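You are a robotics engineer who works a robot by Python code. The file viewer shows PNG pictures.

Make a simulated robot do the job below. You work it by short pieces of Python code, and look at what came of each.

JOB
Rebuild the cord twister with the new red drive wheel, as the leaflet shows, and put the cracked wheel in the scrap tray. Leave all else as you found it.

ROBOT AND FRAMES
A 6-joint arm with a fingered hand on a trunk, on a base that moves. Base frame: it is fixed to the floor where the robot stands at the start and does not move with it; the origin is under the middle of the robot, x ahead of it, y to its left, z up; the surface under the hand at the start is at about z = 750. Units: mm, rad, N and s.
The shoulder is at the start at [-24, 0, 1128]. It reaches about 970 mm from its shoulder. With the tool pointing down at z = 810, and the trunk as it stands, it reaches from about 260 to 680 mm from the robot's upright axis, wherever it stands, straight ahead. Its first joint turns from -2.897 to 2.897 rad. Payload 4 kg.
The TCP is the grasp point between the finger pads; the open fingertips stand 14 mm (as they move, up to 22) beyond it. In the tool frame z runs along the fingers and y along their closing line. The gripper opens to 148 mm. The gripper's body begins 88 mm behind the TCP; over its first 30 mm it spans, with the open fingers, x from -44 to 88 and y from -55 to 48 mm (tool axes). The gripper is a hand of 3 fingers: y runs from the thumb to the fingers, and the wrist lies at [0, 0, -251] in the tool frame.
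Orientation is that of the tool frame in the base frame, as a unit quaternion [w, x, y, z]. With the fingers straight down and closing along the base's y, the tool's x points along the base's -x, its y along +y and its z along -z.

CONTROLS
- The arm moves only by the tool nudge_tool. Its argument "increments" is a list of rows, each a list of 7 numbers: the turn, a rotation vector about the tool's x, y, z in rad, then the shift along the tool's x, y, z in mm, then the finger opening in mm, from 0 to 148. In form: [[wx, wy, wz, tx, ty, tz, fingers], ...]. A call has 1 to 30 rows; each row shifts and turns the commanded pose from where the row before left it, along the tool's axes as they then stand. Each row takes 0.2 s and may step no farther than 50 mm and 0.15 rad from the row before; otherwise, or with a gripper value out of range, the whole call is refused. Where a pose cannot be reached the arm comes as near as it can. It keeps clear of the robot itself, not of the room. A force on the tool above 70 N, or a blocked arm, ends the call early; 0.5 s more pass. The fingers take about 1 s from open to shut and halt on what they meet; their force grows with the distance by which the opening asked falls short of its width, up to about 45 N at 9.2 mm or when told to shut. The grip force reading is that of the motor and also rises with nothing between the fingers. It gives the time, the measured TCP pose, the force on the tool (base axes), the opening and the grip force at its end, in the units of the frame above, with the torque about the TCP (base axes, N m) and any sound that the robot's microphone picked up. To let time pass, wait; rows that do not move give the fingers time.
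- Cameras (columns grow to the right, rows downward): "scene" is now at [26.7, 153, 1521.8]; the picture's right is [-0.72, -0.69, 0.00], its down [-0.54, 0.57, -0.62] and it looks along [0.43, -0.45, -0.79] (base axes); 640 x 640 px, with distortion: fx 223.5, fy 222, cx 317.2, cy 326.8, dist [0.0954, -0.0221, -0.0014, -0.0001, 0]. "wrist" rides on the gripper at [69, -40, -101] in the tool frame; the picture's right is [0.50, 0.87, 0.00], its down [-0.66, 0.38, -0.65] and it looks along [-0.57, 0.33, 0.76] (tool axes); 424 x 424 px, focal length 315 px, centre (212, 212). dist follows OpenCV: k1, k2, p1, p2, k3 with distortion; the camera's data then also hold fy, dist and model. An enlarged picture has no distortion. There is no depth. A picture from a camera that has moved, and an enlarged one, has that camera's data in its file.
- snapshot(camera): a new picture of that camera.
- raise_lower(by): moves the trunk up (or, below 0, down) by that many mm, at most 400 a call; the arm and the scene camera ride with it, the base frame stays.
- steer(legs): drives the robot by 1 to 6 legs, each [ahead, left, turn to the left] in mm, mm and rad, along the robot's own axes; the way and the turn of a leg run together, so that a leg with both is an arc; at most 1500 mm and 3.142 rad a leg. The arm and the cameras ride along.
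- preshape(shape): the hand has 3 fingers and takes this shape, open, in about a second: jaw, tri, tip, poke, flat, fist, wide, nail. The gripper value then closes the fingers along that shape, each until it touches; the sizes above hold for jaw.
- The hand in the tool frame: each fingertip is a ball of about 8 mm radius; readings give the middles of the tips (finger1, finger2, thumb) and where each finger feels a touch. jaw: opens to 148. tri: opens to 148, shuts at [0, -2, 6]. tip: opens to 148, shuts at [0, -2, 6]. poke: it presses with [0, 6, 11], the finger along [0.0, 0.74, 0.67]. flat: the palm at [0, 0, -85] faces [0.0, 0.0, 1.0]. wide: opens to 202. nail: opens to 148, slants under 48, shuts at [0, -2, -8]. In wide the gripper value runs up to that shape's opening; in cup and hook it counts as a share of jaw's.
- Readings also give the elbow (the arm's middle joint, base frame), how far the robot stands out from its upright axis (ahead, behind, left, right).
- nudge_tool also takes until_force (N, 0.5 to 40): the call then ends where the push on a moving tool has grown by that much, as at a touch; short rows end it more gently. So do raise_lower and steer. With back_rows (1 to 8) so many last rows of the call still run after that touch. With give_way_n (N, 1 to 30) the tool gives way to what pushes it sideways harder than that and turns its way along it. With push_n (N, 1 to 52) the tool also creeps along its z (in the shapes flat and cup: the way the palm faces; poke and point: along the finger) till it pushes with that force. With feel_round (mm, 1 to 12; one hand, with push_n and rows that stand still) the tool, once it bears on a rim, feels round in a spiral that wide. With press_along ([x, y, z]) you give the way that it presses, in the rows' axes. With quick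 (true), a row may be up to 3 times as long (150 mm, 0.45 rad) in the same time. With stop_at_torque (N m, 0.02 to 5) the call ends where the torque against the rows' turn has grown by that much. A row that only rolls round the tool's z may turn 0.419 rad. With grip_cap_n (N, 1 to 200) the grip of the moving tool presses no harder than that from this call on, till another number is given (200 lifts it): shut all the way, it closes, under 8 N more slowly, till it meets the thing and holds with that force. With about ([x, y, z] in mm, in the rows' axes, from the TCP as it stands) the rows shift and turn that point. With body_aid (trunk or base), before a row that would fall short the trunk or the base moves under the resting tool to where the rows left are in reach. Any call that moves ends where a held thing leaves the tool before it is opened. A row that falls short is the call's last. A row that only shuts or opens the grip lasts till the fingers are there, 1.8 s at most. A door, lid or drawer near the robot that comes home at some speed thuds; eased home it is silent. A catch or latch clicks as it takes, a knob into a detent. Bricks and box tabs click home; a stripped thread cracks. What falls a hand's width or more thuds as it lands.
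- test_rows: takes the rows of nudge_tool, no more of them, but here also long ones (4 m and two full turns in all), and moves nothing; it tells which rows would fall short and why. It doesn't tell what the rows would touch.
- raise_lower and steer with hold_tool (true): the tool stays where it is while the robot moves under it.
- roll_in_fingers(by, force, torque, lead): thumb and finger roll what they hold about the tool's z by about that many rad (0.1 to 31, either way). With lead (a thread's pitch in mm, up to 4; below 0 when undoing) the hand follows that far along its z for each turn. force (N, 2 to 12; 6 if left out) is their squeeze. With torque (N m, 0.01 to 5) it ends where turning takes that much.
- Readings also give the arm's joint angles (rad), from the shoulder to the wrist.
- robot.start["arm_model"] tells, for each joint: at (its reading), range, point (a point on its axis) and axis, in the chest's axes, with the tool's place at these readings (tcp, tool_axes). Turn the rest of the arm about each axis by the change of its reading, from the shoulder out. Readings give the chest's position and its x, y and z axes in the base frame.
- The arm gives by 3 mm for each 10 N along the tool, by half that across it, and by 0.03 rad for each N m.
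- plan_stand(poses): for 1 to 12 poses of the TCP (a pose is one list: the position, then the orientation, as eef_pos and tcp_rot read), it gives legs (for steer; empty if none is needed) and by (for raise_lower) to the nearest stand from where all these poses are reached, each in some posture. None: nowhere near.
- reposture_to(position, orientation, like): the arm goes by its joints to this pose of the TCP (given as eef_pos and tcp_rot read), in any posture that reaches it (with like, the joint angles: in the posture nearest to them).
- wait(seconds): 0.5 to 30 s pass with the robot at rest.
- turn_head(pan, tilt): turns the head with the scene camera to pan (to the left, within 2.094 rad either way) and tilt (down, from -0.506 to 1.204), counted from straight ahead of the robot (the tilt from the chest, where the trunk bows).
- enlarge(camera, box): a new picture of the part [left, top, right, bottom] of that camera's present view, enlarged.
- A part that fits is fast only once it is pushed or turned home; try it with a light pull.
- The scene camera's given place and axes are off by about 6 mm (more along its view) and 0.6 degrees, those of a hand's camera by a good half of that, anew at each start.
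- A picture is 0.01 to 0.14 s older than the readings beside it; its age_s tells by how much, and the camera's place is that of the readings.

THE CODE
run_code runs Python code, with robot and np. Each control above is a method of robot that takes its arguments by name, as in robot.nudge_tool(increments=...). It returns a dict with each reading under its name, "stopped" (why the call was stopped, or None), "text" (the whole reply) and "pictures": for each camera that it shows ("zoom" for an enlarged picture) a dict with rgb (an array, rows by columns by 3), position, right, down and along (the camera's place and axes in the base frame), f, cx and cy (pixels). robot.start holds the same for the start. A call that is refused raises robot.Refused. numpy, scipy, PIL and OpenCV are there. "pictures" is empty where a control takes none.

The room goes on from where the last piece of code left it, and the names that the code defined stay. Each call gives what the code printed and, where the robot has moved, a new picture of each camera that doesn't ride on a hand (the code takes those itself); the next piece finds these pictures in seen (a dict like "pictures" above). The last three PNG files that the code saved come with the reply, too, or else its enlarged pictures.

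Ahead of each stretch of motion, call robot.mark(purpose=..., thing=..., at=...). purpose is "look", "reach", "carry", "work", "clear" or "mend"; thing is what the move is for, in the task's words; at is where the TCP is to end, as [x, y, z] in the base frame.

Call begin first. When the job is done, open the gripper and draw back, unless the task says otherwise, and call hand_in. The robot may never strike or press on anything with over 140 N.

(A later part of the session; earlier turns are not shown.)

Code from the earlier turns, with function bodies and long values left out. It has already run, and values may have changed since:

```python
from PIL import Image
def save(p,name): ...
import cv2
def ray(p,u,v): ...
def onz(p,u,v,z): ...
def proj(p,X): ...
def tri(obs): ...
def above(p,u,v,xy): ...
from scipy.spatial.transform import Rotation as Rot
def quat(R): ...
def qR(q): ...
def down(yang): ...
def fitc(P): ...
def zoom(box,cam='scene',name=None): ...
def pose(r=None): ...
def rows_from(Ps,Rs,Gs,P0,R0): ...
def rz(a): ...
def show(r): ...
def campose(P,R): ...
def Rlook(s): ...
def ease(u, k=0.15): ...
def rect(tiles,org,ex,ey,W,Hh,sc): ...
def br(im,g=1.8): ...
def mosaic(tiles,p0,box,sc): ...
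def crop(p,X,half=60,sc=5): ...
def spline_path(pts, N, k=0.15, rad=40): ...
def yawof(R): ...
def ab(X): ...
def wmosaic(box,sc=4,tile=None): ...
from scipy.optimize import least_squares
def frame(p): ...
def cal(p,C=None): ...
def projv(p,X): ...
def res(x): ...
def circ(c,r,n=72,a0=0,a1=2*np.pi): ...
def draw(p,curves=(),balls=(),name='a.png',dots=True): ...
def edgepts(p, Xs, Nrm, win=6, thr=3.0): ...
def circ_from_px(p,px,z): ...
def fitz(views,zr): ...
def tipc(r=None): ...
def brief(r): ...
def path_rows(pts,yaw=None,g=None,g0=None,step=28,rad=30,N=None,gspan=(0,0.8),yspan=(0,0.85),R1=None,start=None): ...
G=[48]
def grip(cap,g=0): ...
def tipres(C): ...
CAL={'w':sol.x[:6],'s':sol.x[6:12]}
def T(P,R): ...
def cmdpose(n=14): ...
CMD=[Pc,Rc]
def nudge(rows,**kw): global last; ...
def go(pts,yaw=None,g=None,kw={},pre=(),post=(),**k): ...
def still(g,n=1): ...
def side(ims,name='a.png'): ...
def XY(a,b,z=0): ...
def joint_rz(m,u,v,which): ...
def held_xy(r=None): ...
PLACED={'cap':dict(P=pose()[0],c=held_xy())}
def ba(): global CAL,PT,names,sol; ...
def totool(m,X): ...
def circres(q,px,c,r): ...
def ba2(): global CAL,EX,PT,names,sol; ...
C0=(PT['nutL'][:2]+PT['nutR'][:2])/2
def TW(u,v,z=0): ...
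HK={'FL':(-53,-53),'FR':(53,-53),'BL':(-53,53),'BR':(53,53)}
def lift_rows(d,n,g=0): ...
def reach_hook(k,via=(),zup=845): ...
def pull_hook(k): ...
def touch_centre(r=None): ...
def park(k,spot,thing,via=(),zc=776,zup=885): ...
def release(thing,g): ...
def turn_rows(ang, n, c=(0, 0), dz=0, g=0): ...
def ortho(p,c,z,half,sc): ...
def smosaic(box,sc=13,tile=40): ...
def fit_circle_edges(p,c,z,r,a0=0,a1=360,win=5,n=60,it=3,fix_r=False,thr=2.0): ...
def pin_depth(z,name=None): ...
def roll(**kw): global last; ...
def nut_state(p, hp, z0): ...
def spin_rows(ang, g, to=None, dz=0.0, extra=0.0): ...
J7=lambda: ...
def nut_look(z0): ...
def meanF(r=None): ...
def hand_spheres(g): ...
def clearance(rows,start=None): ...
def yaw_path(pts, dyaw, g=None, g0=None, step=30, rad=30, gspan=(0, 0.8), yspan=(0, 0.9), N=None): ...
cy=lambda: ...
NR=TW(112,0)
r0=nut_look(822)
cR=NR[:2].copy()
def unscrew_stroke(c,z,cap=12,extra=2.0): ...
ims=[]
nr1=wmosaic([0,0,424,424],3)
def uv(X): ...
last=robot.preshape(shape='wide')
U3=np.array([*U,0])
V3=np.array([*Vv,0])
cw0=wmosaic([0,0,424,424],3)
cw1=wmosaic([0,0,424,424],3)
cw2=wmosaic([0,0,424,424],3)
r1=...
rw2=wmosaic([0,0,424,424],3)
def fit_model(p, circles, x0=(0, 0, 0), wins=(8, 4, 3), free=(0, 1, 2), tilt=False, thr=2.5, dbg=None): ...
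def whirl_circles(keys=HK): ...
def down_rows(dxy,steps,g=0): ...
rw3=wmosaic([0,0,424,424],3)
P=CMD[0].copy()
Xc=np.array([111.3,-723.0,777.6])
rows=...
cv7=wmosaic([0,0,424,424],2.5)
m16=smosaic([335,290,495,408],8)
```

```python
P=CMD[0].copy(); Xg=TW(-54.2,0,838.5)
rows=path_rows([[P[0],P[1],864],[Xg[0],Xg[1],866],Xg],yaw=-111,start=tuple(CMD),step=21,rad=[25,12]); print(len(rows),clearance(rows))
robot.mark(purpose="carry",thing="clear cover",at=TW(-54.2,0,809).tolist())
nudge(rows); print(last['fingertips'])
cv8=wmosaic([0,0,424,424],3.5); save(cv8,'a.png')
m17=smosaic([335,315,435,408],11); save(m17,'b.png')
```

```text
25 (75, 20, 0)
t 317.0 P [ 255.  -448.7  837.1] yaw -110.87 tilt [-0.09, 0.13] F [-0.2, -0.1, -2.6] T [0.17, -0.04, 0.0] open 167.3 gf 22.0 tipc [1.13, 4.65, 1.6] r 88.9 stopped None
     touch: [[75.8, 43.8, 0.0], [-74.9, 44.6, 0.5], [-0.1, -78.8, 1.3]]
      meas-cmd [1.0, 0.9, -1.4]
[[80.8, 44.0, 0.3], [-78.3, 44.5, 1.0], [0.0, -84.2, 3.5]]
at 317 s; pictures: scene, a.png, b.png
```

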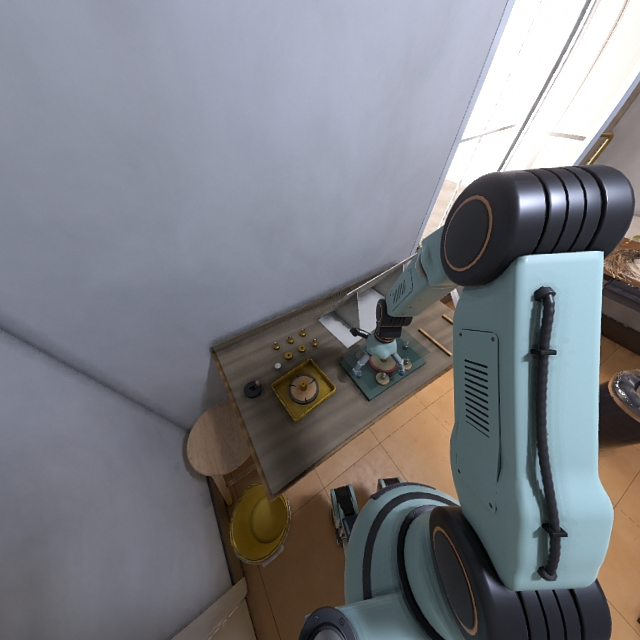

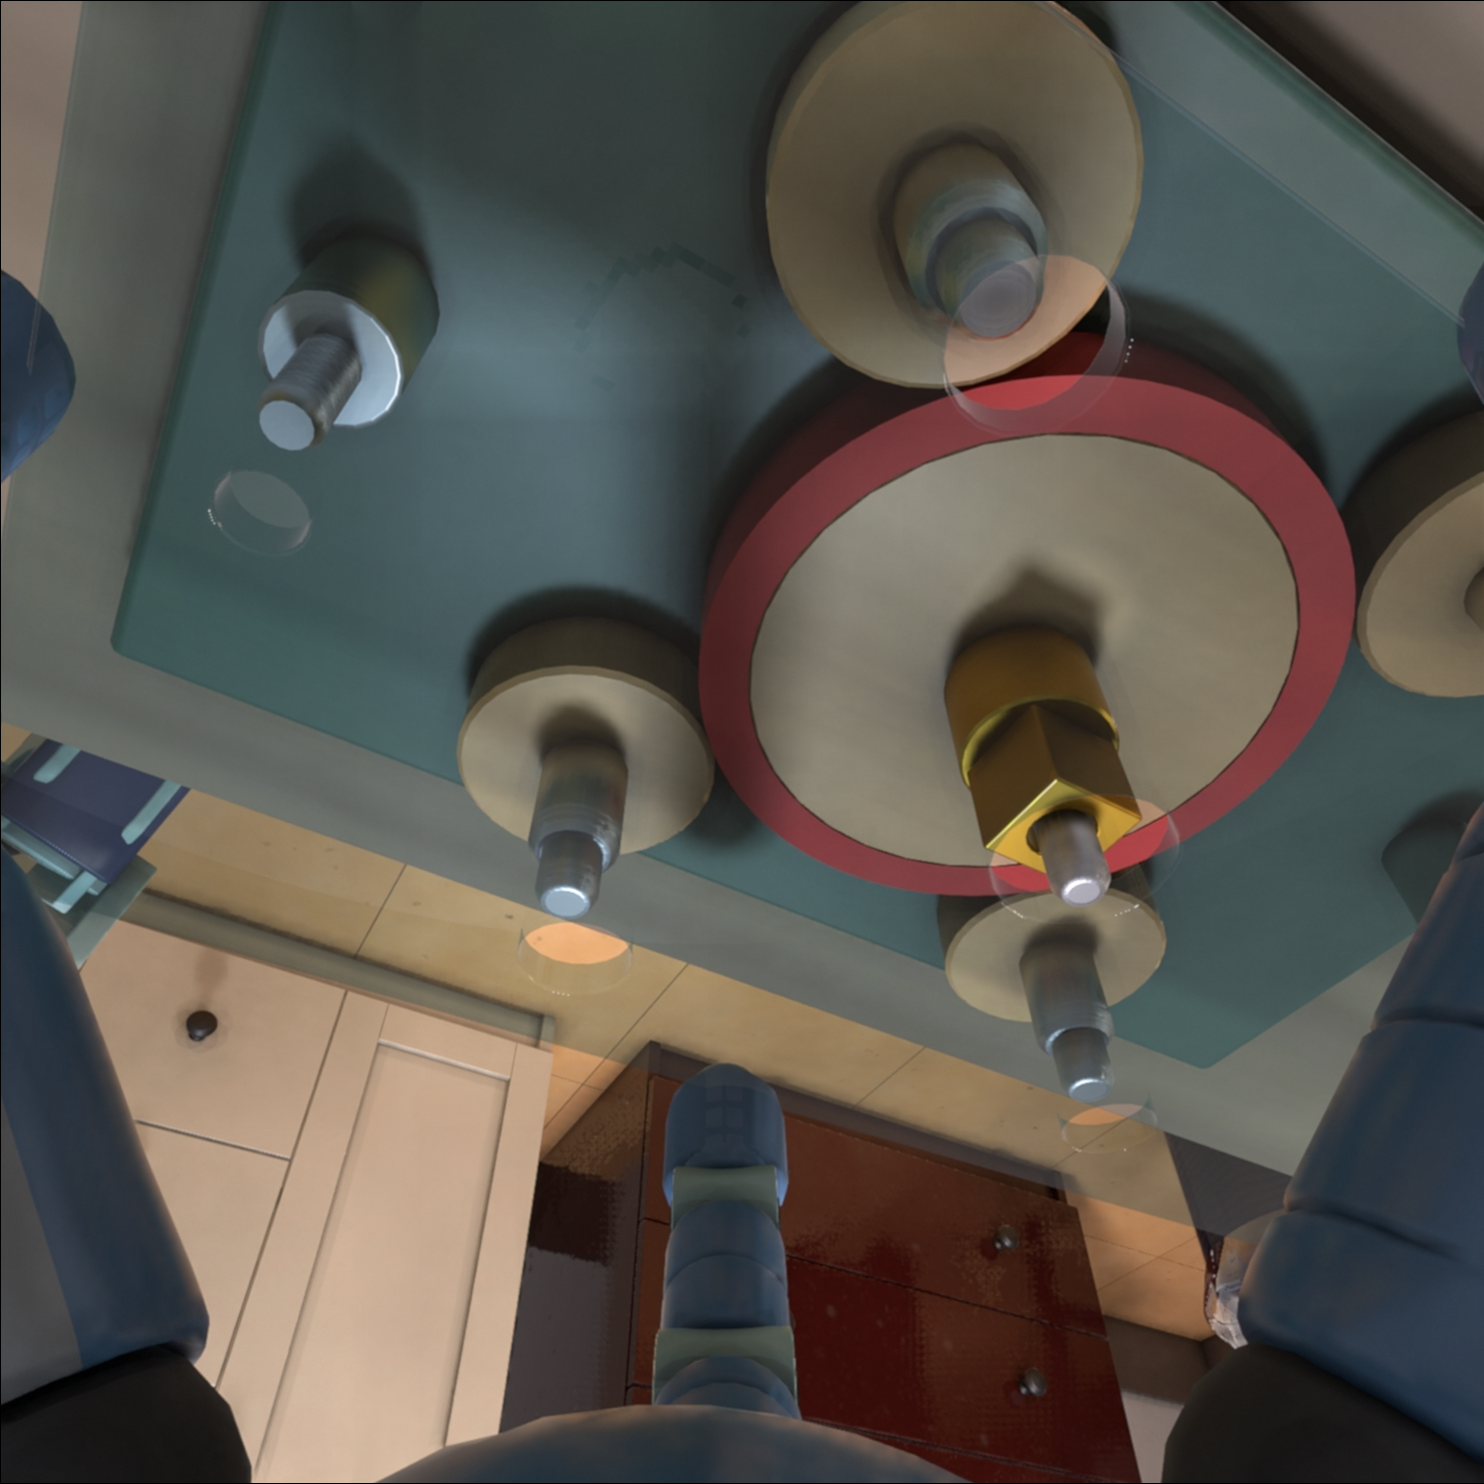

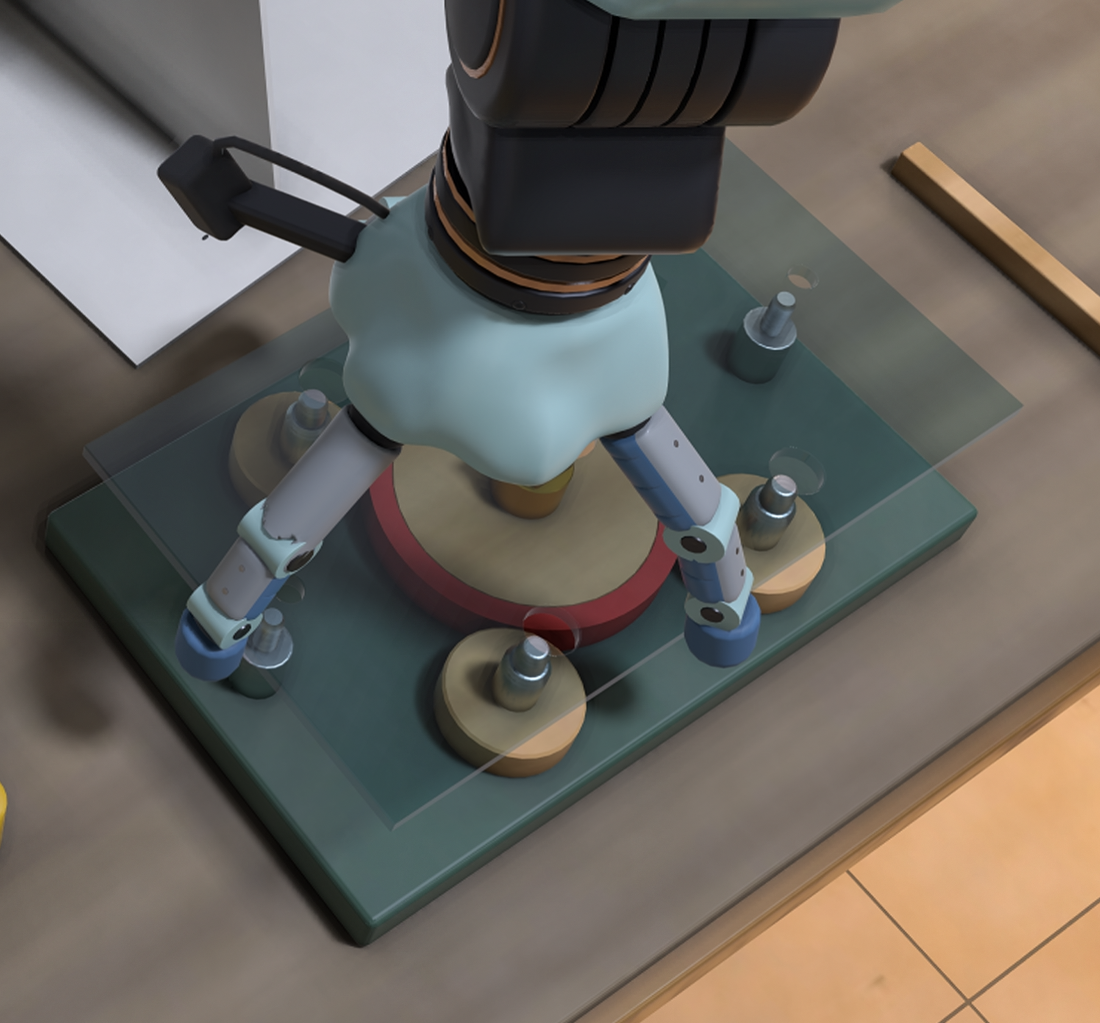

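```python
Wp=[((-112,0,820.3),(286,425)),((-53,53,826.3),(996,298)),((-53,-53,826.3),(566,902)),((0,0,841.5),(1085,890)),((53,-53,826.3),(1088,1089))]
Wh=[((-112,0),(260.5,513)),((-53,53),(1037.5,345)),((-53,-53),(576.5,959)),((0,0),(1085,858)),((53,-53),(1108,1128))]
Sp=[((112,0,820.3),(785,300)),((53,-53,826.3),(783,485)),((-53,-53,826.3),(535,644)),((-53,53,826.3),(313,400)),((-112,0,820.3),(272,618))]
Sh=[((112,0),(803,277)),((53,-53),(797,471)),((-53,-53),(551,631)),((-134,-74),(394,828)),((134,-74),(1022,405)),((-134,74),(83,449))]
def solve_cover(pw,ps,Wp,Wh,Sp,Sh,z0):
    def f(x):
        qw=cal(pw,{'w':CAL['w']+np.r_[x[6:9],x[11:14]]}); qs=cal(ps); r=[]
        Rc=Rot.from_rotvec(x[3]*U3+x[4]*V3+[0,0,x[5]]).as_matrix()
        H=lambda u,v:TW(x[0],x[1],z0+x[2])+Rc@(u*U3+v*V3)
        for X,px in Wp: r+=list((projv(qw,TW(*X))[0]-px)/2)
        for X,px in Wh: r+=list((projv(qw,H(*X))[0]-px)/2)
        for X,px in Sp: r+=list((projv(qs,TW(*X))[0]+x[9:11]-px)/1)
        for X,px in Sh: r+=list((projv(qs,H(*X))[0]+x[9:11]-px)/1.2)
        return np.r_[r,x[6:9]/1.5,x[11:14]/0.004]
    s=least_squares(f,np.zeros(14),loss='soft_l1',x_scale='jac'); x=s.x
    print('du,dv,z',x[0].round(2),x[1].round(2),(z0+x[2]).round(2),'rot about u,v,z deg',np.degrees(x[3:6]),'cam',x[6:11],'res',np.abs(s.fun).max().round(1),np.sqrt(np.mean(s.fun**2)).round(2)); return x
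xc=solve_cover(cv8,m17,Wp,Wh,Sp,Sh,837)
q=cal(cv8)
print('hole dia',[np.linalg.norm(onz(q,*a,837)-onz(q,*b,837)).round(1) for a,b in (((519,959),(634,959)),((990,872),(1180,845)),((209,505),(312,521)))],'spindle',np.linalg.norm(onz(q,529,850,813)-onz(q,620,853,813)).round(1),'pin',np.linalg.norm(onz(q,535,885,822)-onz(q,600,888,822)).round(1))
```

```text
du,dv,z 2.66 -0.37 834.2 rot about u,v,z deg [-0.41  1.1   0.23] cam [ 2.02  0.1  -0.03  0.11  1.22] res 4.6 1.23
hole dia [np.float64(16.9), np.float64(25.0), np.float64(10.3)] spindle 15.0 pin 10.2
at 317 s; pictures: none, as the robot has not moved
```

```python
def cover_overlay(x,pw,ps,z0):
    Rc=Rot.from_rotvec(x[3]*U3+x[4]*V3+[0,0,x[5]]).as_matrix()
    H=lambda u,v,dz=0:TW(x[0],x[1],z0+x[2])+Rc@(u*U3+v*V3+[0,0,dz])
    qw=cal(pw,{'w':CAL['w']+np.r_[x[6:9],x[11:14]]}); qs=cal(ps)
    print([ (projv(qw,TW(*X))[0]-px).round(0).tolist() for X,px in Wp]); print([ (projv(qw,H(*X))[0]-px).round(0).tolist() for X,px in Wh])
    print([ (projv(qs,TW(*X))[0]+x[9:11]-px).round(0).tolist() for X,px in Sp]); print([ (projv(qs,H(*X))[0]+x[9:11]-px).round(0).tolist() for X,px in Sh])
cover_overlay(xc,cv8,m17,837)
def patch(p,c,h=45,s=4,gain=2.2):
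    im=np.asarray(p['rgb'])[int(c[1]-h):int(c[1]+h),int(c[0]-h):int(c[0]+h)].astype(float)
    im=np.clip((im-im.mean())*gain+120,0,255).astype(np.uint8); im=cv2.resize(im,None,fx=s,fy=s,interpolation=cv2.INTER_CUBIC)
    cv2.drawMarker(im,(h*s,h*s),(255,0,255),cv2.MARKER_CROSS,9,1); return im
Image.fromarray(np.vstack([np.hstack([patch(m17,px) for X,px in Sh[:5]]),np.hstack([patch(cv8,px,90,2) for X,px in Wh])])).save('a.png')
```

```text
[[-0.0, 0.0], [5.0, -3.0], [0.0, 1.0], [-1.0, 2.0], [1.0, -1.0]]
[[2.0, -1.0], [-4.0, 0.0], [-1.0, -0.0], [-1.0, 2.0], [2.0, -0.0]]
[[1.0, 0.0], [0.0, 2.0], [0.0, 5.0], [-1.0, -2.0], [-1.0, -0.0]]
[[-1.0, -0.0], [0.0, 0.0], [0.0, 0.0], [-0.0, -5.0], [-1.0, -0.0], [2.0, -1.0]]
at 317 s; pictures: a.png
```

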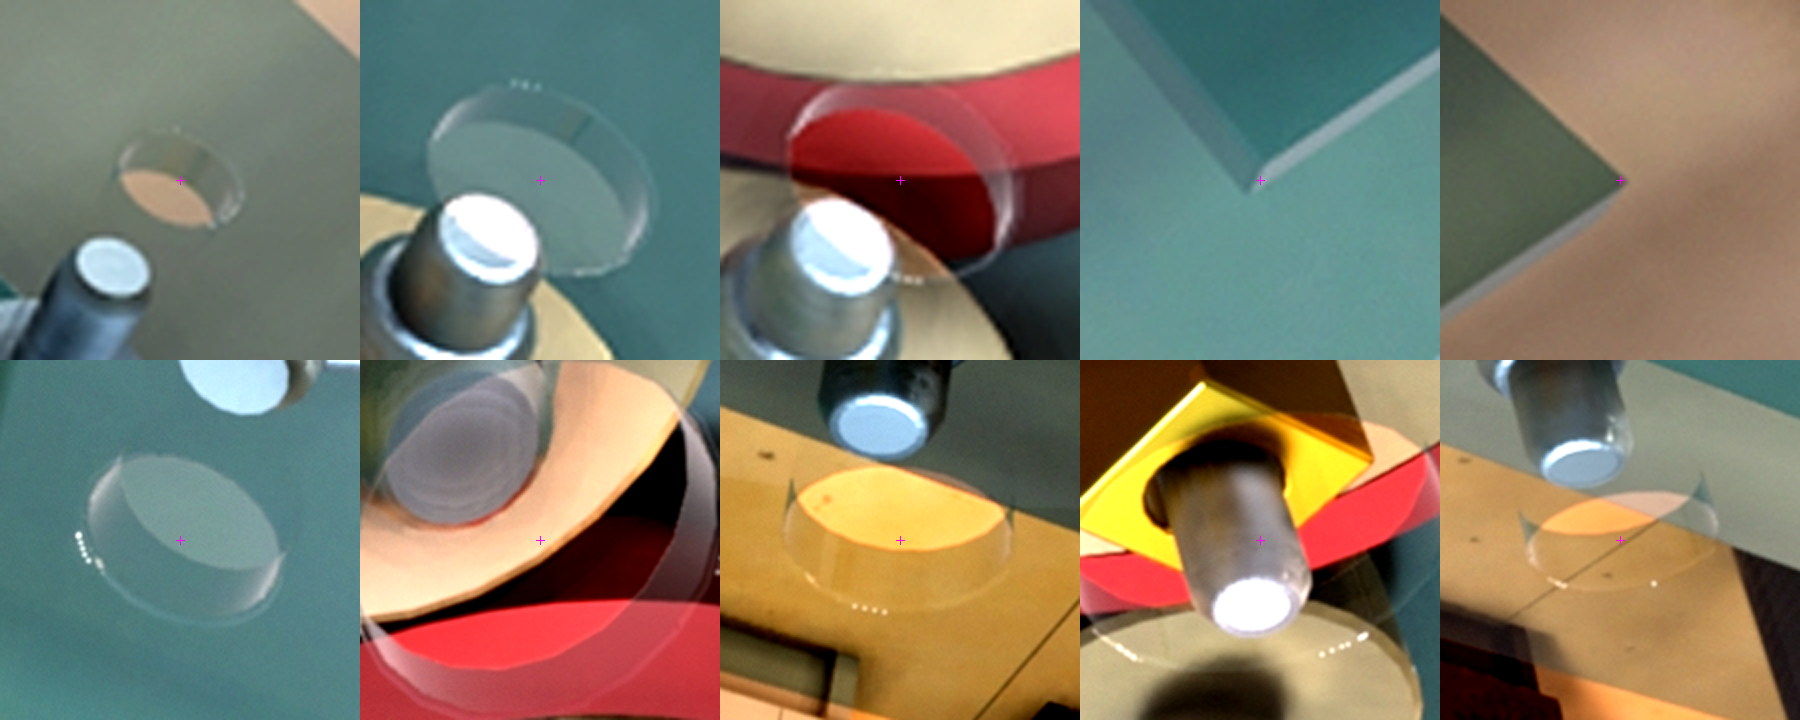

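```python
Sp=[((112,0,820.3),(786,299)),((53,-53,826.3),(784.3,485.5)),((-53,-53,826.3),(536,647.3)),((-53,53,826.3),(313,400)),((-112,0,820.3),(272,618))]
Sh=[((112,0),(803,276.5)),((53,-53),(797.5,471)),((-53,-53),(551.5,631.5)),((-134,-74),(394.8,824.3)),((134,-74),(1023,405)),((-134,74),(83,449))]
Wp[1]=((-53,53,826.3),(998,298))
xc=solve_cover(cv8,m17,Wp,Wh,Sp,Sh,837); cover_overlay(xc,cv8,m17,837)
print(uv(pose()[0]),uv(CMD[0]))
```

```text
du,dv,z 2.63 -0.37 834.17 rot about u,v,z deg [-0.4   1.1   0.25] cam [1.94 0.07 0.01 0.75 1.05] res 2.2 0.83
[[0.0, 0.0], [4.0, -3.0], [0.0, 1.0], [-1.0, 2.0], [1.0, -1.0]]
[[2.0, -1.0], [-4.0, 0.0], [-1.0, -0.0], [-1.0, 2.0], [2.0, -0.0]]
[[1.0, 1.0], [-0.0, 1.0], [0.0, 1.0], [0.0, -2.0], [-0.0, -0.0]]
[[-0.0, 0.0], [0.0, 0.0], [0.0, -0.0], [-1.0, -1.0], [-1.0, -1.0], [3.0, -1.0]]
[-55.44   0.61] [-54.2   0. ]
at 317 s; pictures: none, as the robot has not moved
```

```python
P,R=CMD; d=-2.6*U3+0.6*V3; Rn=rz(np.radians(-0.25))@R
zs_=np.cumsum([0.5,1,2,3,3,3,3,3,3,2,2,2,2,2])
Ps=[P+d*min(1,(i+1)/2)-[0,0,z] for i,z in enumerate(zs_)]
nudge(rows_from(Ps,[Rn]*len(Ps),[150]*len(Ps),P,R),until_force=4.5); print(last['fingertips'])
cv9=wmosaic([0,0,424,424],2.5); save(cv9,'a.png')
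m18=smosaic([335,320,432,408],11); save(m18,'b.png')
```

```text
t 320.4 P [ 254.3 -446.6  808.6] yaw -111.09 tilt [-0.26, -0.77] F [-0.1, 0.2, -0.1] T [-0.09, -0.01, 0.0] open 167.3 gf 22.3 tipc [1.12, 4.17, 1.37] r 89.1 stopped stopped in row 14: the force on the tool changed by as much as was asked; the commanded pose now lies on the row's line, as far along as the tool got
     touch: [[74.8, 43.0, -0.2], [-75.3, 44.0, -0.7], [0.1, -79.0, 0.7]]
     stopped in row 14: the force on the tool changed by as much as was asked; the commanded pose now lies on the row's line, as far along as the tool got
      meas-cmd [-0.2, 0.1, -1.1]
[[80.8, 44.0, 0.3], [-78.3, 44.5, 1.0], [0.3, -84.9, 2.8]]
at 320 s; pictures: scene, a.png, b.png
```

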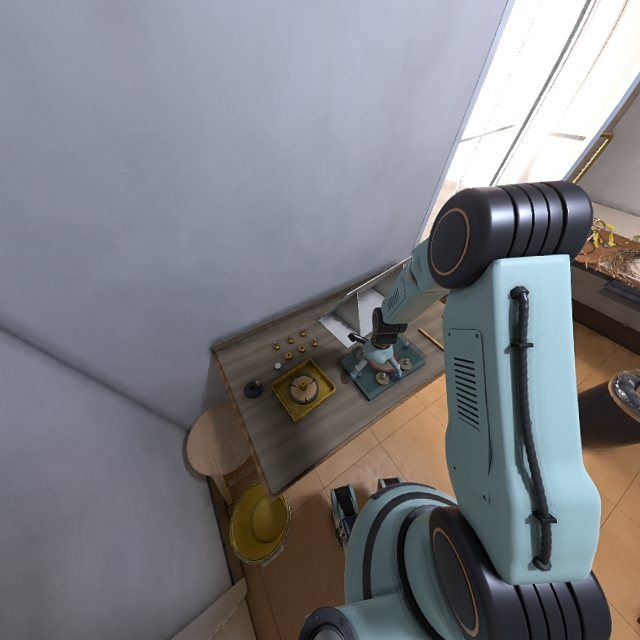

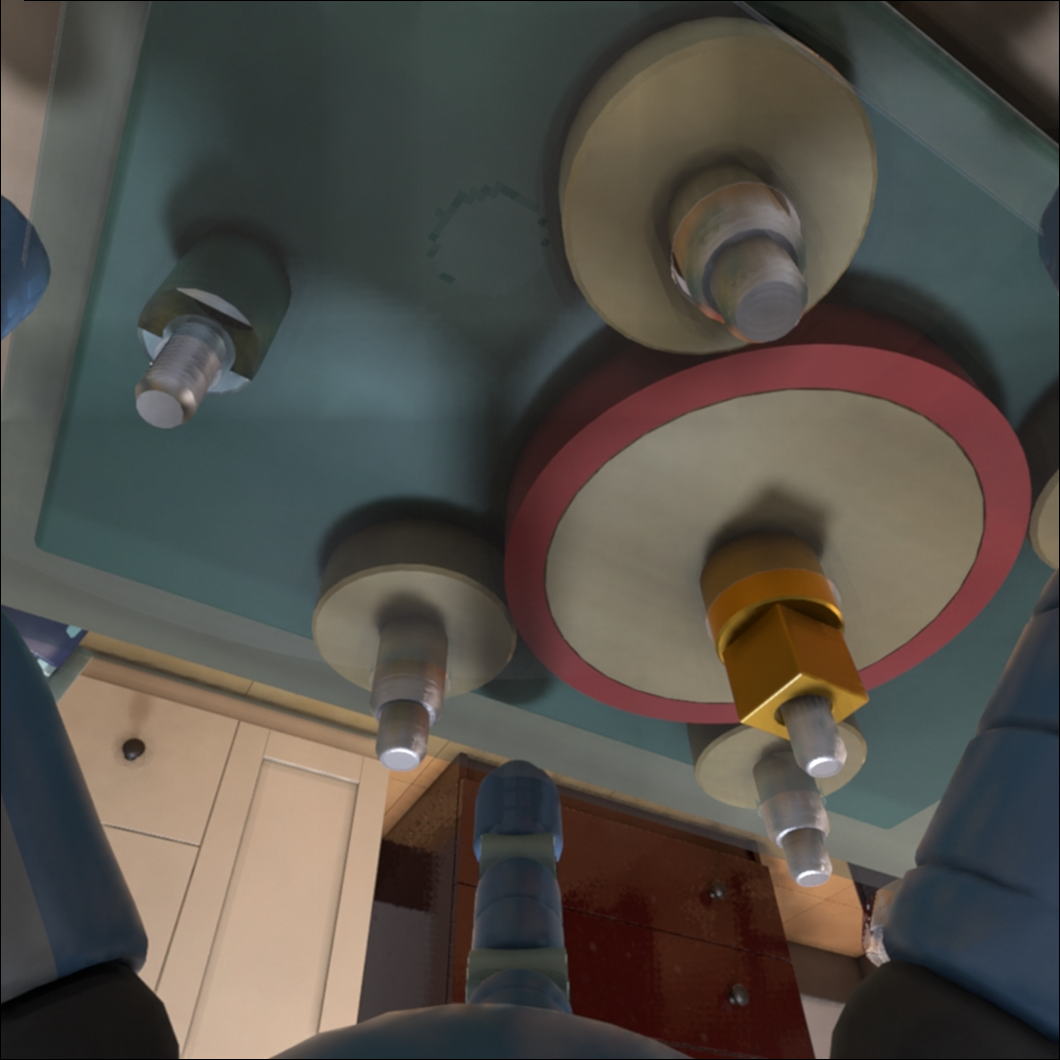

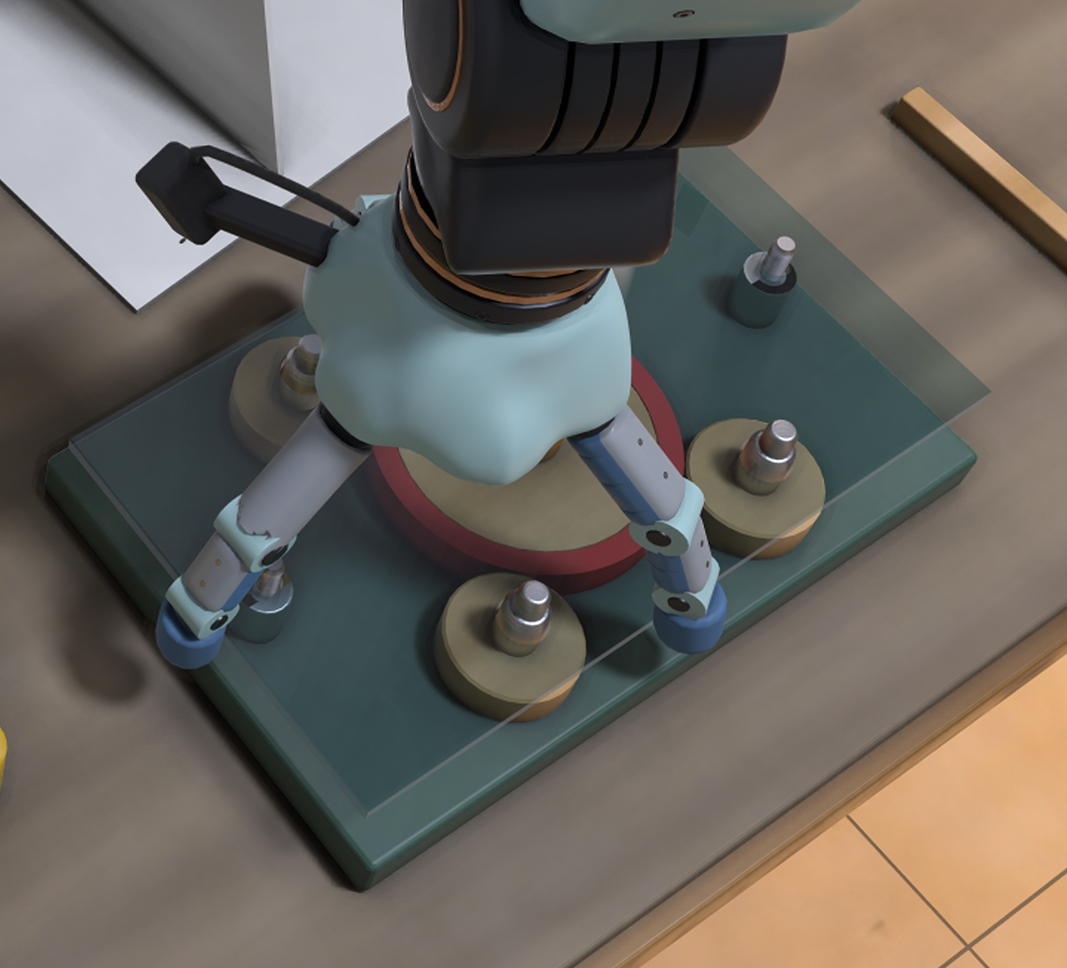

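```python
def find_disc(p,c0,z,r,free=(0,1)):
    x,e,fr=fit_model(p,[(np.array([c0[0],c0[1],z]),r,0,360)],wins=(14,8,4,3),free=free); return np.array([c0[0],c0[1],z])+x[:3],e,fr
SPOT={}
for k in ('nL','nR'):
    c,e,fr=find_disc(PLACED[k]['img2'],PLACED[k]['c'],774.1,14.6); SPOT[k]=c; print(k,c,e,fr,PLACED[k]['c'])
for k in HK:
    c,e,fr=find_disc(PLACED[k]['img2'],PLACED[k]['c'],777.3,11.3); SPOT[k]=c; print(k,c,e,fr,PLACED[k]['c'])
release('clear cover',186)
P=CMD[0].copy(); X=SPOT['nR']
rows=yaw_path([[P[0],P[1],872],XY(165,-365,880),[X[0],X[1],862],[X[0],X[1],777.8]],-21-cy(),g=44,rad=[25,60,35],gspan=(0.1,0.55),yspan=(0.15,0.8),step=26); print(len(rows),clearance(rows))
assert clearance(rows)[0]>20
robot.mark(purpose="reach",thing="brass thumb nut",at=[X[0],X[1],777.5])
nudge(rows)
pk=wmosaic([100,60,330,330],3); print(find_disc(pk,X,774.1,14.6)); save(pk,'a.png')
```

```text
nL [ 535.84 -316.59  774.1 ] 0.63 0.74 [ 537.84 -315.32  771.6 ]
nR [ 515.45 -371.95  774.1 ] 0.67 0.75 [ 516.43 -372.46  770.77]
FL [ 603.2  -317.81  777.3 ] 0.81 0.7 [ 603.7 -320.   771. ]
FR [ 582.14 -375.09  777.3 ] 0.88 0.64 [ 581.1 -375.6  771.4]
BL [ 489.99 -420.24  777.3 ] 0.93 0.61 [ 490.89 -420.47  771.04]
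BR [ 557.95 -430.34  777.3 ] 0.83 0.65 [ 560.28 -432.07  771.93]
t 321.9 P [ 254.4 -446.5  808.6] yaw -110.98 tilt [-0.13, -0.09] F [0.2, 0.0, 0.3] T [0.03, -0.01, -0.01] open 186.2 gf 0.0 tipc [-0.46, 0.41, -6.9] r 101.7 stopped None
     mean force: [0.4, 0.07, -0.09]
      meas-cmd [-0.1, 0.2, -1.1]
20 (57, 0, 4)
t 326.3 P [ 515.1 -371.7  779.4] yaw -21.03 tilt [0.12, 0.22] F [0.2, -0.5, -1.1] T [0.0, -0.03, 0.04] open 43.1 gf 0.0 tipc [-0.1, 0.29, 5.67] r 30.1 stopped None
      meas-cmd [-0.4, 0.2, 1.6]
(array([ 515.05, -372.58,  774.1 ]), 0.8, 0.64)
at 326 s; pictures: scene, a.png
```

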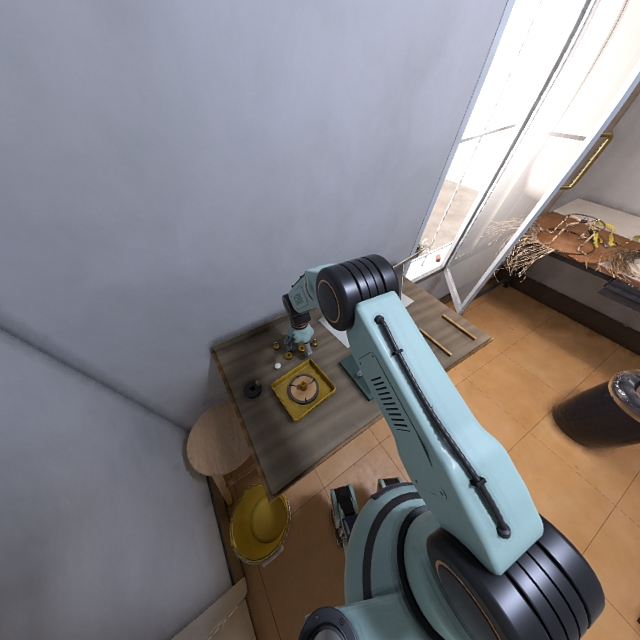

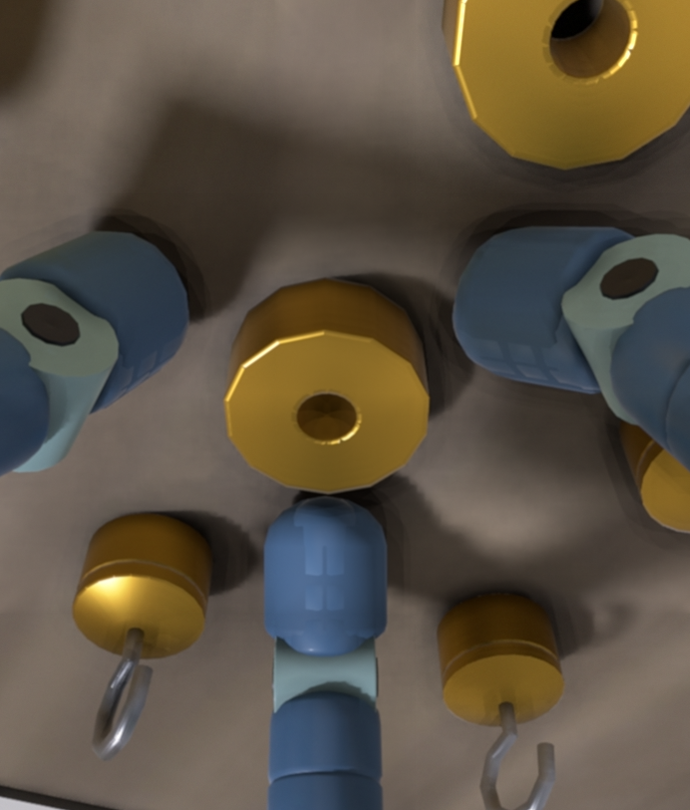

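```python
def sink_grip(zt,cap,dxy=(0,0),n=3):
    dz=pose()[0][2]-zt; P,R=CMD; pre=[]
    if abs(dz)>0.6 or np.hypot(*dxy)>0.8: pre=rows_from([P+[dxy[0],dxy[1],-dz]],[R],[G[0]],P,R)+still(G[0],1)
    return nudge(pre+still(0,n),grip_cap_n=cap)
sink_grip(777.2,14)
P=CMD[0].copy()
robot.mark(purpose="carry",thing="brass thumb nut",at=[NR[0],NR[1],831])
rows=yaw_path([[P[0],P[1],862],XY(160,-385,880),[NR[0],NR[1],876],[NR[0],NR[1],840]],93-cy(),rad=[35,70,25],yspan=(0.17,0.92),step=28); print(len(rows),clearance(rows))
assert clearance(rows)[0]>20
nudge(rows); print(J7())
nr2=wmosaic([0,0,424,424],3.5); save(nr2,'a.png')
```

```text
t 328.0 P [ 516.7 -370.8  776.8] yaw -21.03 tilt [0.12, 0.22] F [0.8, 0.5, 0.8] T [0.01, 0.01, -0.04] open 24.1 gf 14.1 tipc [-0.36, 0.61, 5.57] r 19.4 stopped None
     mean force: [-0.24, -0.09, 0.87]
     touch: [[13.3, 7.7, 5.0], [-13.2, 7.1, 5.1], [0.4, -14.1, 6.4]]
      meas-cmd [1.2, 1.1, 1.2]
25 (62, 8, 1)
t 333.4 P [ 194.6 -605.8  838.9] yaw 92.98 tilt [0.34, 0.24] F [-0.1, 0.3, -0.7] T [-0.03, -0.03, -0.01] open 24.3 gf 13.9 tipc [-1.44, 0.42, 5.63] r 19.2 stopped None
     touch: [[13.2, 5.8, 4.6], [-13.3, 6.0, 5.3], [-0.3, -14.2, 5.9]]
      meas-cmd [0.2, -1.0, -1.1]
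-2.862
at 333 s; pictures: scene, a.png
```

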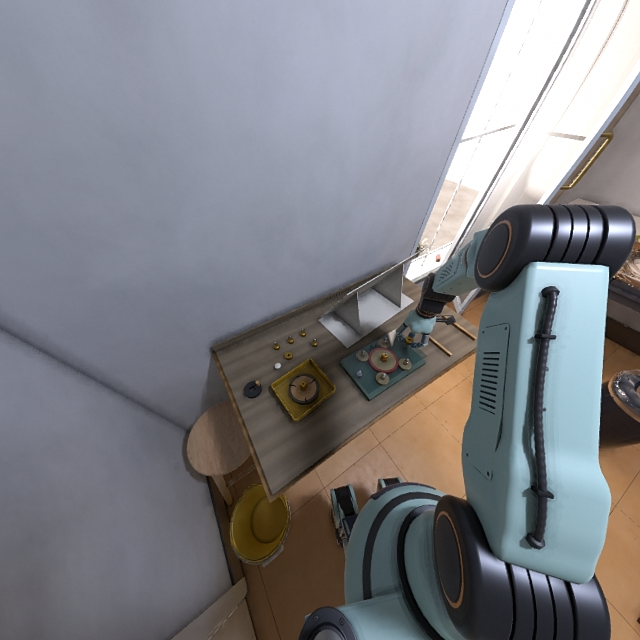

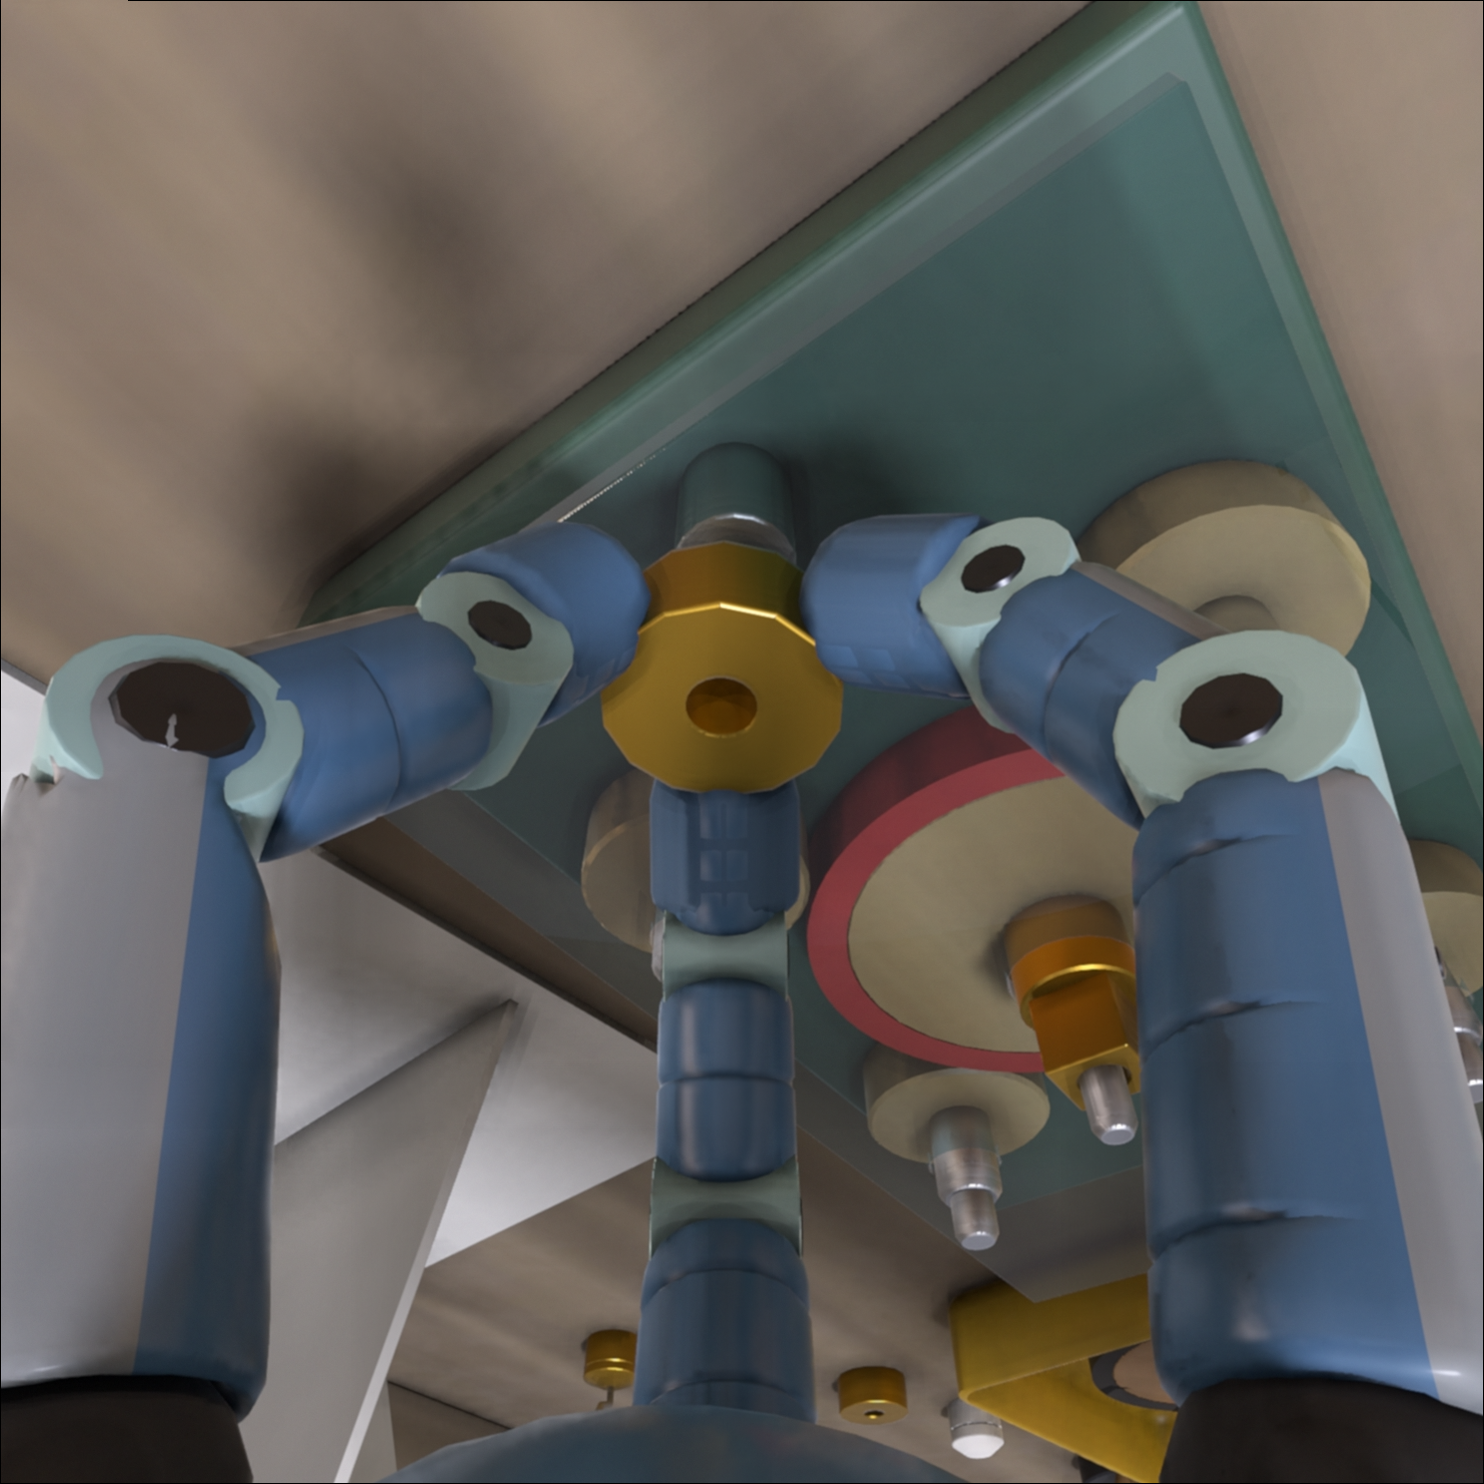

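```python
def camaz(p,c): d=cal(p)['position']-np.array([c[0],c[1],0]); return np.degrees(np.arctan2(d[1],d[0]))
def nut_pose(p,z0):
    P,R=p['tcp']; c=np.array([P[0],P[1],z0]); az=camaz(p,c)
    x,e,fr=fit_model(p,[(c,14.55,0,360)],wins=(16,8),free=(0,1)); c=c+x[:3]
    x,e,fr=fit_model(p,[(c,14.55,0,360),(c,4.33,0,360)],wins=(6,4,3),free=(0,1,2)); return c+x[:3],e,fr
def post_pose(p,c,extra=()):
    az=camaz(p,c); cs=[(np.array([c[0],c[1],782.]),9.0,az-75,az+75)]
    x,e,fr=fit_model(p,cs,wins=(12,6,4),free=(0,1),thr=1.2); return c[:2]+x[:2],e,fr
for nm,p,z in (('r0',r0,822),('r1',r1,823.3),('s2',ims[1],825.8),('s3',ims[2],827),('nr1',nr1,847),('nr2',nr2,836)):
    n_,e,fr=nut_pose(p,z); po=post_pose(p,NR); az=np.radians(camaz(p,NR)); er=np.array([np.cos(az),np.sin(az)]); d=n_[:2]-po[0]
    print(nm,'tcp',p['tcp'][0],'nut',n_,e,fr,'post',po,'d',d,'radial',(d@er).round(2),'tang',np.cross([*er,0],[*d,0])[2].round(2))
print(fit_model(nr2,whirl_circles(['FR','BL','BR'])+[(TW(0,0,796.3),43.4,0,360)],wins=(10,6,3,3)),fit_model(nr1,whirl_circles(['FR','BL','BR'])+[(TW(0,0,796.3),43.4,0,360)],wins=(10,6,3,3)))
```

```text
r0 tcp [ 193.9 -605.1  826. ] nut [ 194.88 -604.82  823.03] 0.52 0.79 post (array([ 194.99, -605.03]), 0.56, 0.75) d [-0.1   0.21] radial -0.17 tang -0.17
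Traceback (most recent call last):
  File "code76", line 10, in <module>
    n_,e,fr=nut_pose(p,z); po=post_pose(p,NR); az=np.radians(camaz(p,NR)); er=np.array([np.cos(az),np.sin(az)]); d=n_[:2]-po[0]
            ~~~~~~~~^^^^^
  File "code76", line 3, in nut_pose
    P,R=p['tcp']; c=np.array([P[0],P[1],z0]); az=camaz(p,c)
        ~^^^^^^^
IndexError: invalid index to scalar variable.
at 333 s; pictures: none, as the robot has not moved
```

```python
for nm,p,z in (('r0',r0,822),('s1',ims[0],824.5),('s2',ims[1],825.8),('s3',ims[2],827),('nr1',nr1,847),('nr2',nr2,836)):
    n_,e,fr=nut_pose(p,z); po=post_pose(p,NR); az=np.radians(camaz(p,NR)); er=np.array([np.cos(az),np.sin(az)]); d=n_[:2]-po[0]
    print(nm,'tcp',p['tcp'][0],'nut',n_,e,fr,'post',po,'d',d,'radial',(d@er).round(2),'tang',np.cross([*er,0],[*d,0])[2].round(2))
print(fit_model(nr2,whirl_circles(['FR','BL','BR'])+[(TW(0,0,796.3),43.4,0,360)],wins=(10,6,3,3)),fit_model(nr1,whirl_circles(['FR','BL','BR'])+[(TW(0,0,796.3),43.4,0,360)],wins=(10,6,3,3)))
```

```text
r0 tcp [ 193.9 -605.1  826. ] nut [ 194.88 -604.82  823.03] 0.52 0.79 post (array([ 194.99, -605.03]), 0.56, 0.75) d [-0.1   0.21] radial -0.17 tang -0.17
s1 tcp [ 196.2 -605.5  830.5] nut [ 194.63 -605.46  825.21] 0.45 0.78 post (array([ 194.45, -605.58]), 0.27, 0.92) d [0.18 0.12] radial -0.22 tang -0.0
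s2 tcp [ 194.7 -604.8  828.2] nut [ 194.63 -604.8   827.88] 0.41 0.84 post (array([ 195.19, -604.48]), 0.19, 0.91) d [-0.56 -0.31] radial 0.64 tang -0.03
s3 tcp [ 193.3 -605.2  828.7] nut [ 194.46 -605.    826.8 ] 0.48 0.81 post (array([ 194.01, -605.24]), 0.29, 0.96) d [0.45 0.24] radial -0.5 tang 0.03
nr1 tcp [ 194.4 -604.9  849.2] nut [ 194.67 -606.37  849.21] 0.59 0.84 post (array([ 194.85, -605.58]), 0.13, 1.0) d [-0.19 -0.79] radial 0.58 tang 0.56
nr2 tcp [ 194.6 -605.8  838.9] nut [ 193.97 -607.97  837.89] 0.92 0.66 post (array([ 194.84, -605.77]), 0.09, 0.93) d [-0.87 -2.2 ] radial 1.93 tang 1.37
(array([ 0.05, -1.09,  1.04,  0.  ,  0.  ]), 0.68, 0.68) (array([-0.33, -1.13,  1.51,  0.  ,  0.  ]), 0.71, 0.74)
at 333 s; pictures: none, as the robot has not moved
```

```python
az=np.radians(camaz(nr2,NR)); er=np.array([np.cos(az),np.sin(az)]); et=np.array([-er[1],er[0]])
d=-(1.3*er+1.37*et); print(d)
nudge(down_rows(d,[0.5,1,1.5,2,2,2,2,2]),until_force=4)
nr3=nut_look(828); n_,e,fr=nut_pose(nr3,828.5); print(n_,e,fr,post_pose(nr3,NR)); save(nr3,'a.png')
```

```text
[0.34 1.86]
t 335.6 P [ 195.  -604.1  828.8] yaw 93.09 tilt [0.22, 0.24] F [-0.1, 0.5, 1.1] T [-0.09, 0.06, 0.0] open 24.3 gf 13.8 tipc [-1.44, 0.42, 5.63] r 19.2 stopped stopped in row 8: the force on the tool changed by as much as was asked; the commanded pose now lies on the row's line, as far along as the tool got
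     touch: [[13.9, 5.0, 5.1], [-13.1, 5.9, 4.0], [-1.0, -14.9, 6.1]]
     stopped in row 8: the force on the tool changed by as much as was asked; the commanded pose now lies on the row's line, as far along as the tool got
      meas-cmd [0.5, -0.4, -0.7]
[ 194.02 -604.92  829.37] 0.44 0.8 (array([ 194.45, -604.72]), 0.24, 0.92)
at 336 s; pictures: scene, a.png
```

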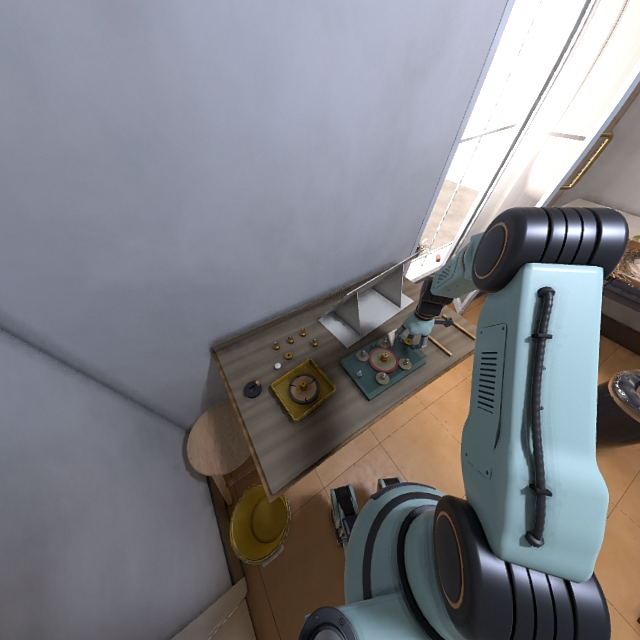

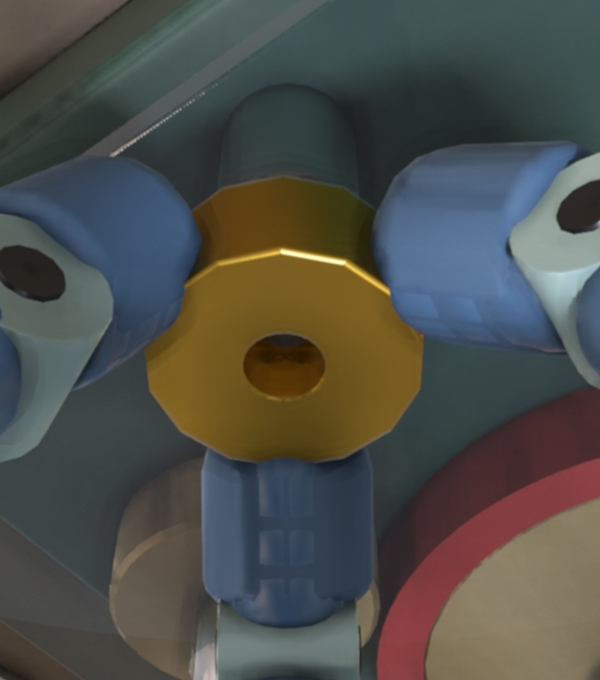

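```python
def pin_far(p,n_):
    # depth of the stud's top under the nut's top, from its far edge along the middle of the hole
    q=cal(p); d=q['position']-n_; e=np.array([*d[:2],0])/np.linalg.norm(d[:2]); tn=np.linalg.norm(d[:2])/d[2]
    ss=np.arange(-3.9,3.9,0.05); uvp=projv(q,n_+ss[:,None]*e); im=np.asarray(p['rgb']).astype(float)
    ratio=np.array([im[int(round(v)),int(round(u))-3:int(round(u))+4].mean(0) for u,v in uvp]); grey=ratio[:,2]/(ratio[:,0]+1)>0.5
    idx=np.where(grey)[0]; return None if len(idx)==0 else round(float((ss[idx[0]]+2.95)/tn),2)
def screw_turn(dz,tq=0.22):
    ang=2.85-J7()
    nudge(spin_rows(ang,0,dz=dz),stop_at_torque=tq)
    p=nut_look(0); n_,e,fr=nut_pose(p,pose()[0][2]-2); print('   nut',n_,'pin depth',pin_far(p,n_),'J7',J7()); return p
def regrip(c,z,cap=14):
    nudge(still(39,1)+spin_rows(-2.85-J7(),39,to=[c[0],c[1],z])); nudge(still(0,2),grip_cap_n=cap)
print('ref',pin_far(r0,nut_pose(r0,822)[0]),pin_far(nr3,n_))
robot.mark(purpose="work",thing="brass thumb nut",at=[NR[0],NR[1],826])
ims=[screw_turn(-2.4)]
if not last['stopped']:
    regrip(cR,828.0); ims.append(screw_turn(-1.6))
side(ims)
```

```text
ref 1.81 7.03
t 339.0 P [ 193.6 -603.6  827.7] yaw 126.00 tilt [0.07, 0.14] F [-2.2, -1.6, 4.8] T [-0.05, 0.01, 0.03] open 24.2 gf 13.7 tipc [-1.44, 0.42, 5.63] r 19.2 stopped None
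     touch: [[13.8, 6.1, 5.8], [-12.0, 5.9, 4.9], [0.5, -14.0, 6.2]]
      meas-cmd [-1.1, 0.6, 1.1]
   nut [ 194.21 -604.59  826.65] pin depth None J7 2.855
t 344.1 P [ 195.5 -603.2  827.7] yaw 93.44 tilt [0.22, 0.24] F [0.5, -0.2, -0.6] T [0.0, 0.02, -0.01] open 38.9 gf 0.0 tipc [0.0, -1.04, 6.17] r 27.7 stopped None
      meas-cmd [1.1, 1.6, -0.3]
t 345.4 P [ 195.2 -603.7  827.7] yaw 93.21 tilt [0.34, 0.24] F [-0.7, -0.9, 0.8] T [-0.01, -0.02, 0.03] open 24.3 gf 10.3 tipc [1.07, 0.26, 5.63] r 19.8 stopped None
     mean force: [-0.1, -0.77, 0.29]
     touch: [[13.2, 8.0, 6.2], [-11.8, 5.0, 5.1], [-0.4, -14.7, 6.0]]
      meas-cmd [0.8, 1.1, -0.3]
t 348.9 P [ 195.9 -603.1  827.5] yaw 125.53 tilt [0.33, 0.1] F [-0.5, -2.1, 0.2] T [-0.07, 0.06, 0.02] open 24.4 gf 14.3 tipc [0.65, 0.5, 5.73] r 19.3 stopped None
     touch: [[13.4, 7.0, 6.2], [-12.0, 6.9, 4.5], [-0.7, -14.9, 6.0]]
      meas-cmd [0.3, 0.7, 1.3]
   nut [ 194.63 -604.31  824.98] pin depth 4.78 J7 2.857
at 349 s; pictures: scene, a.png
```

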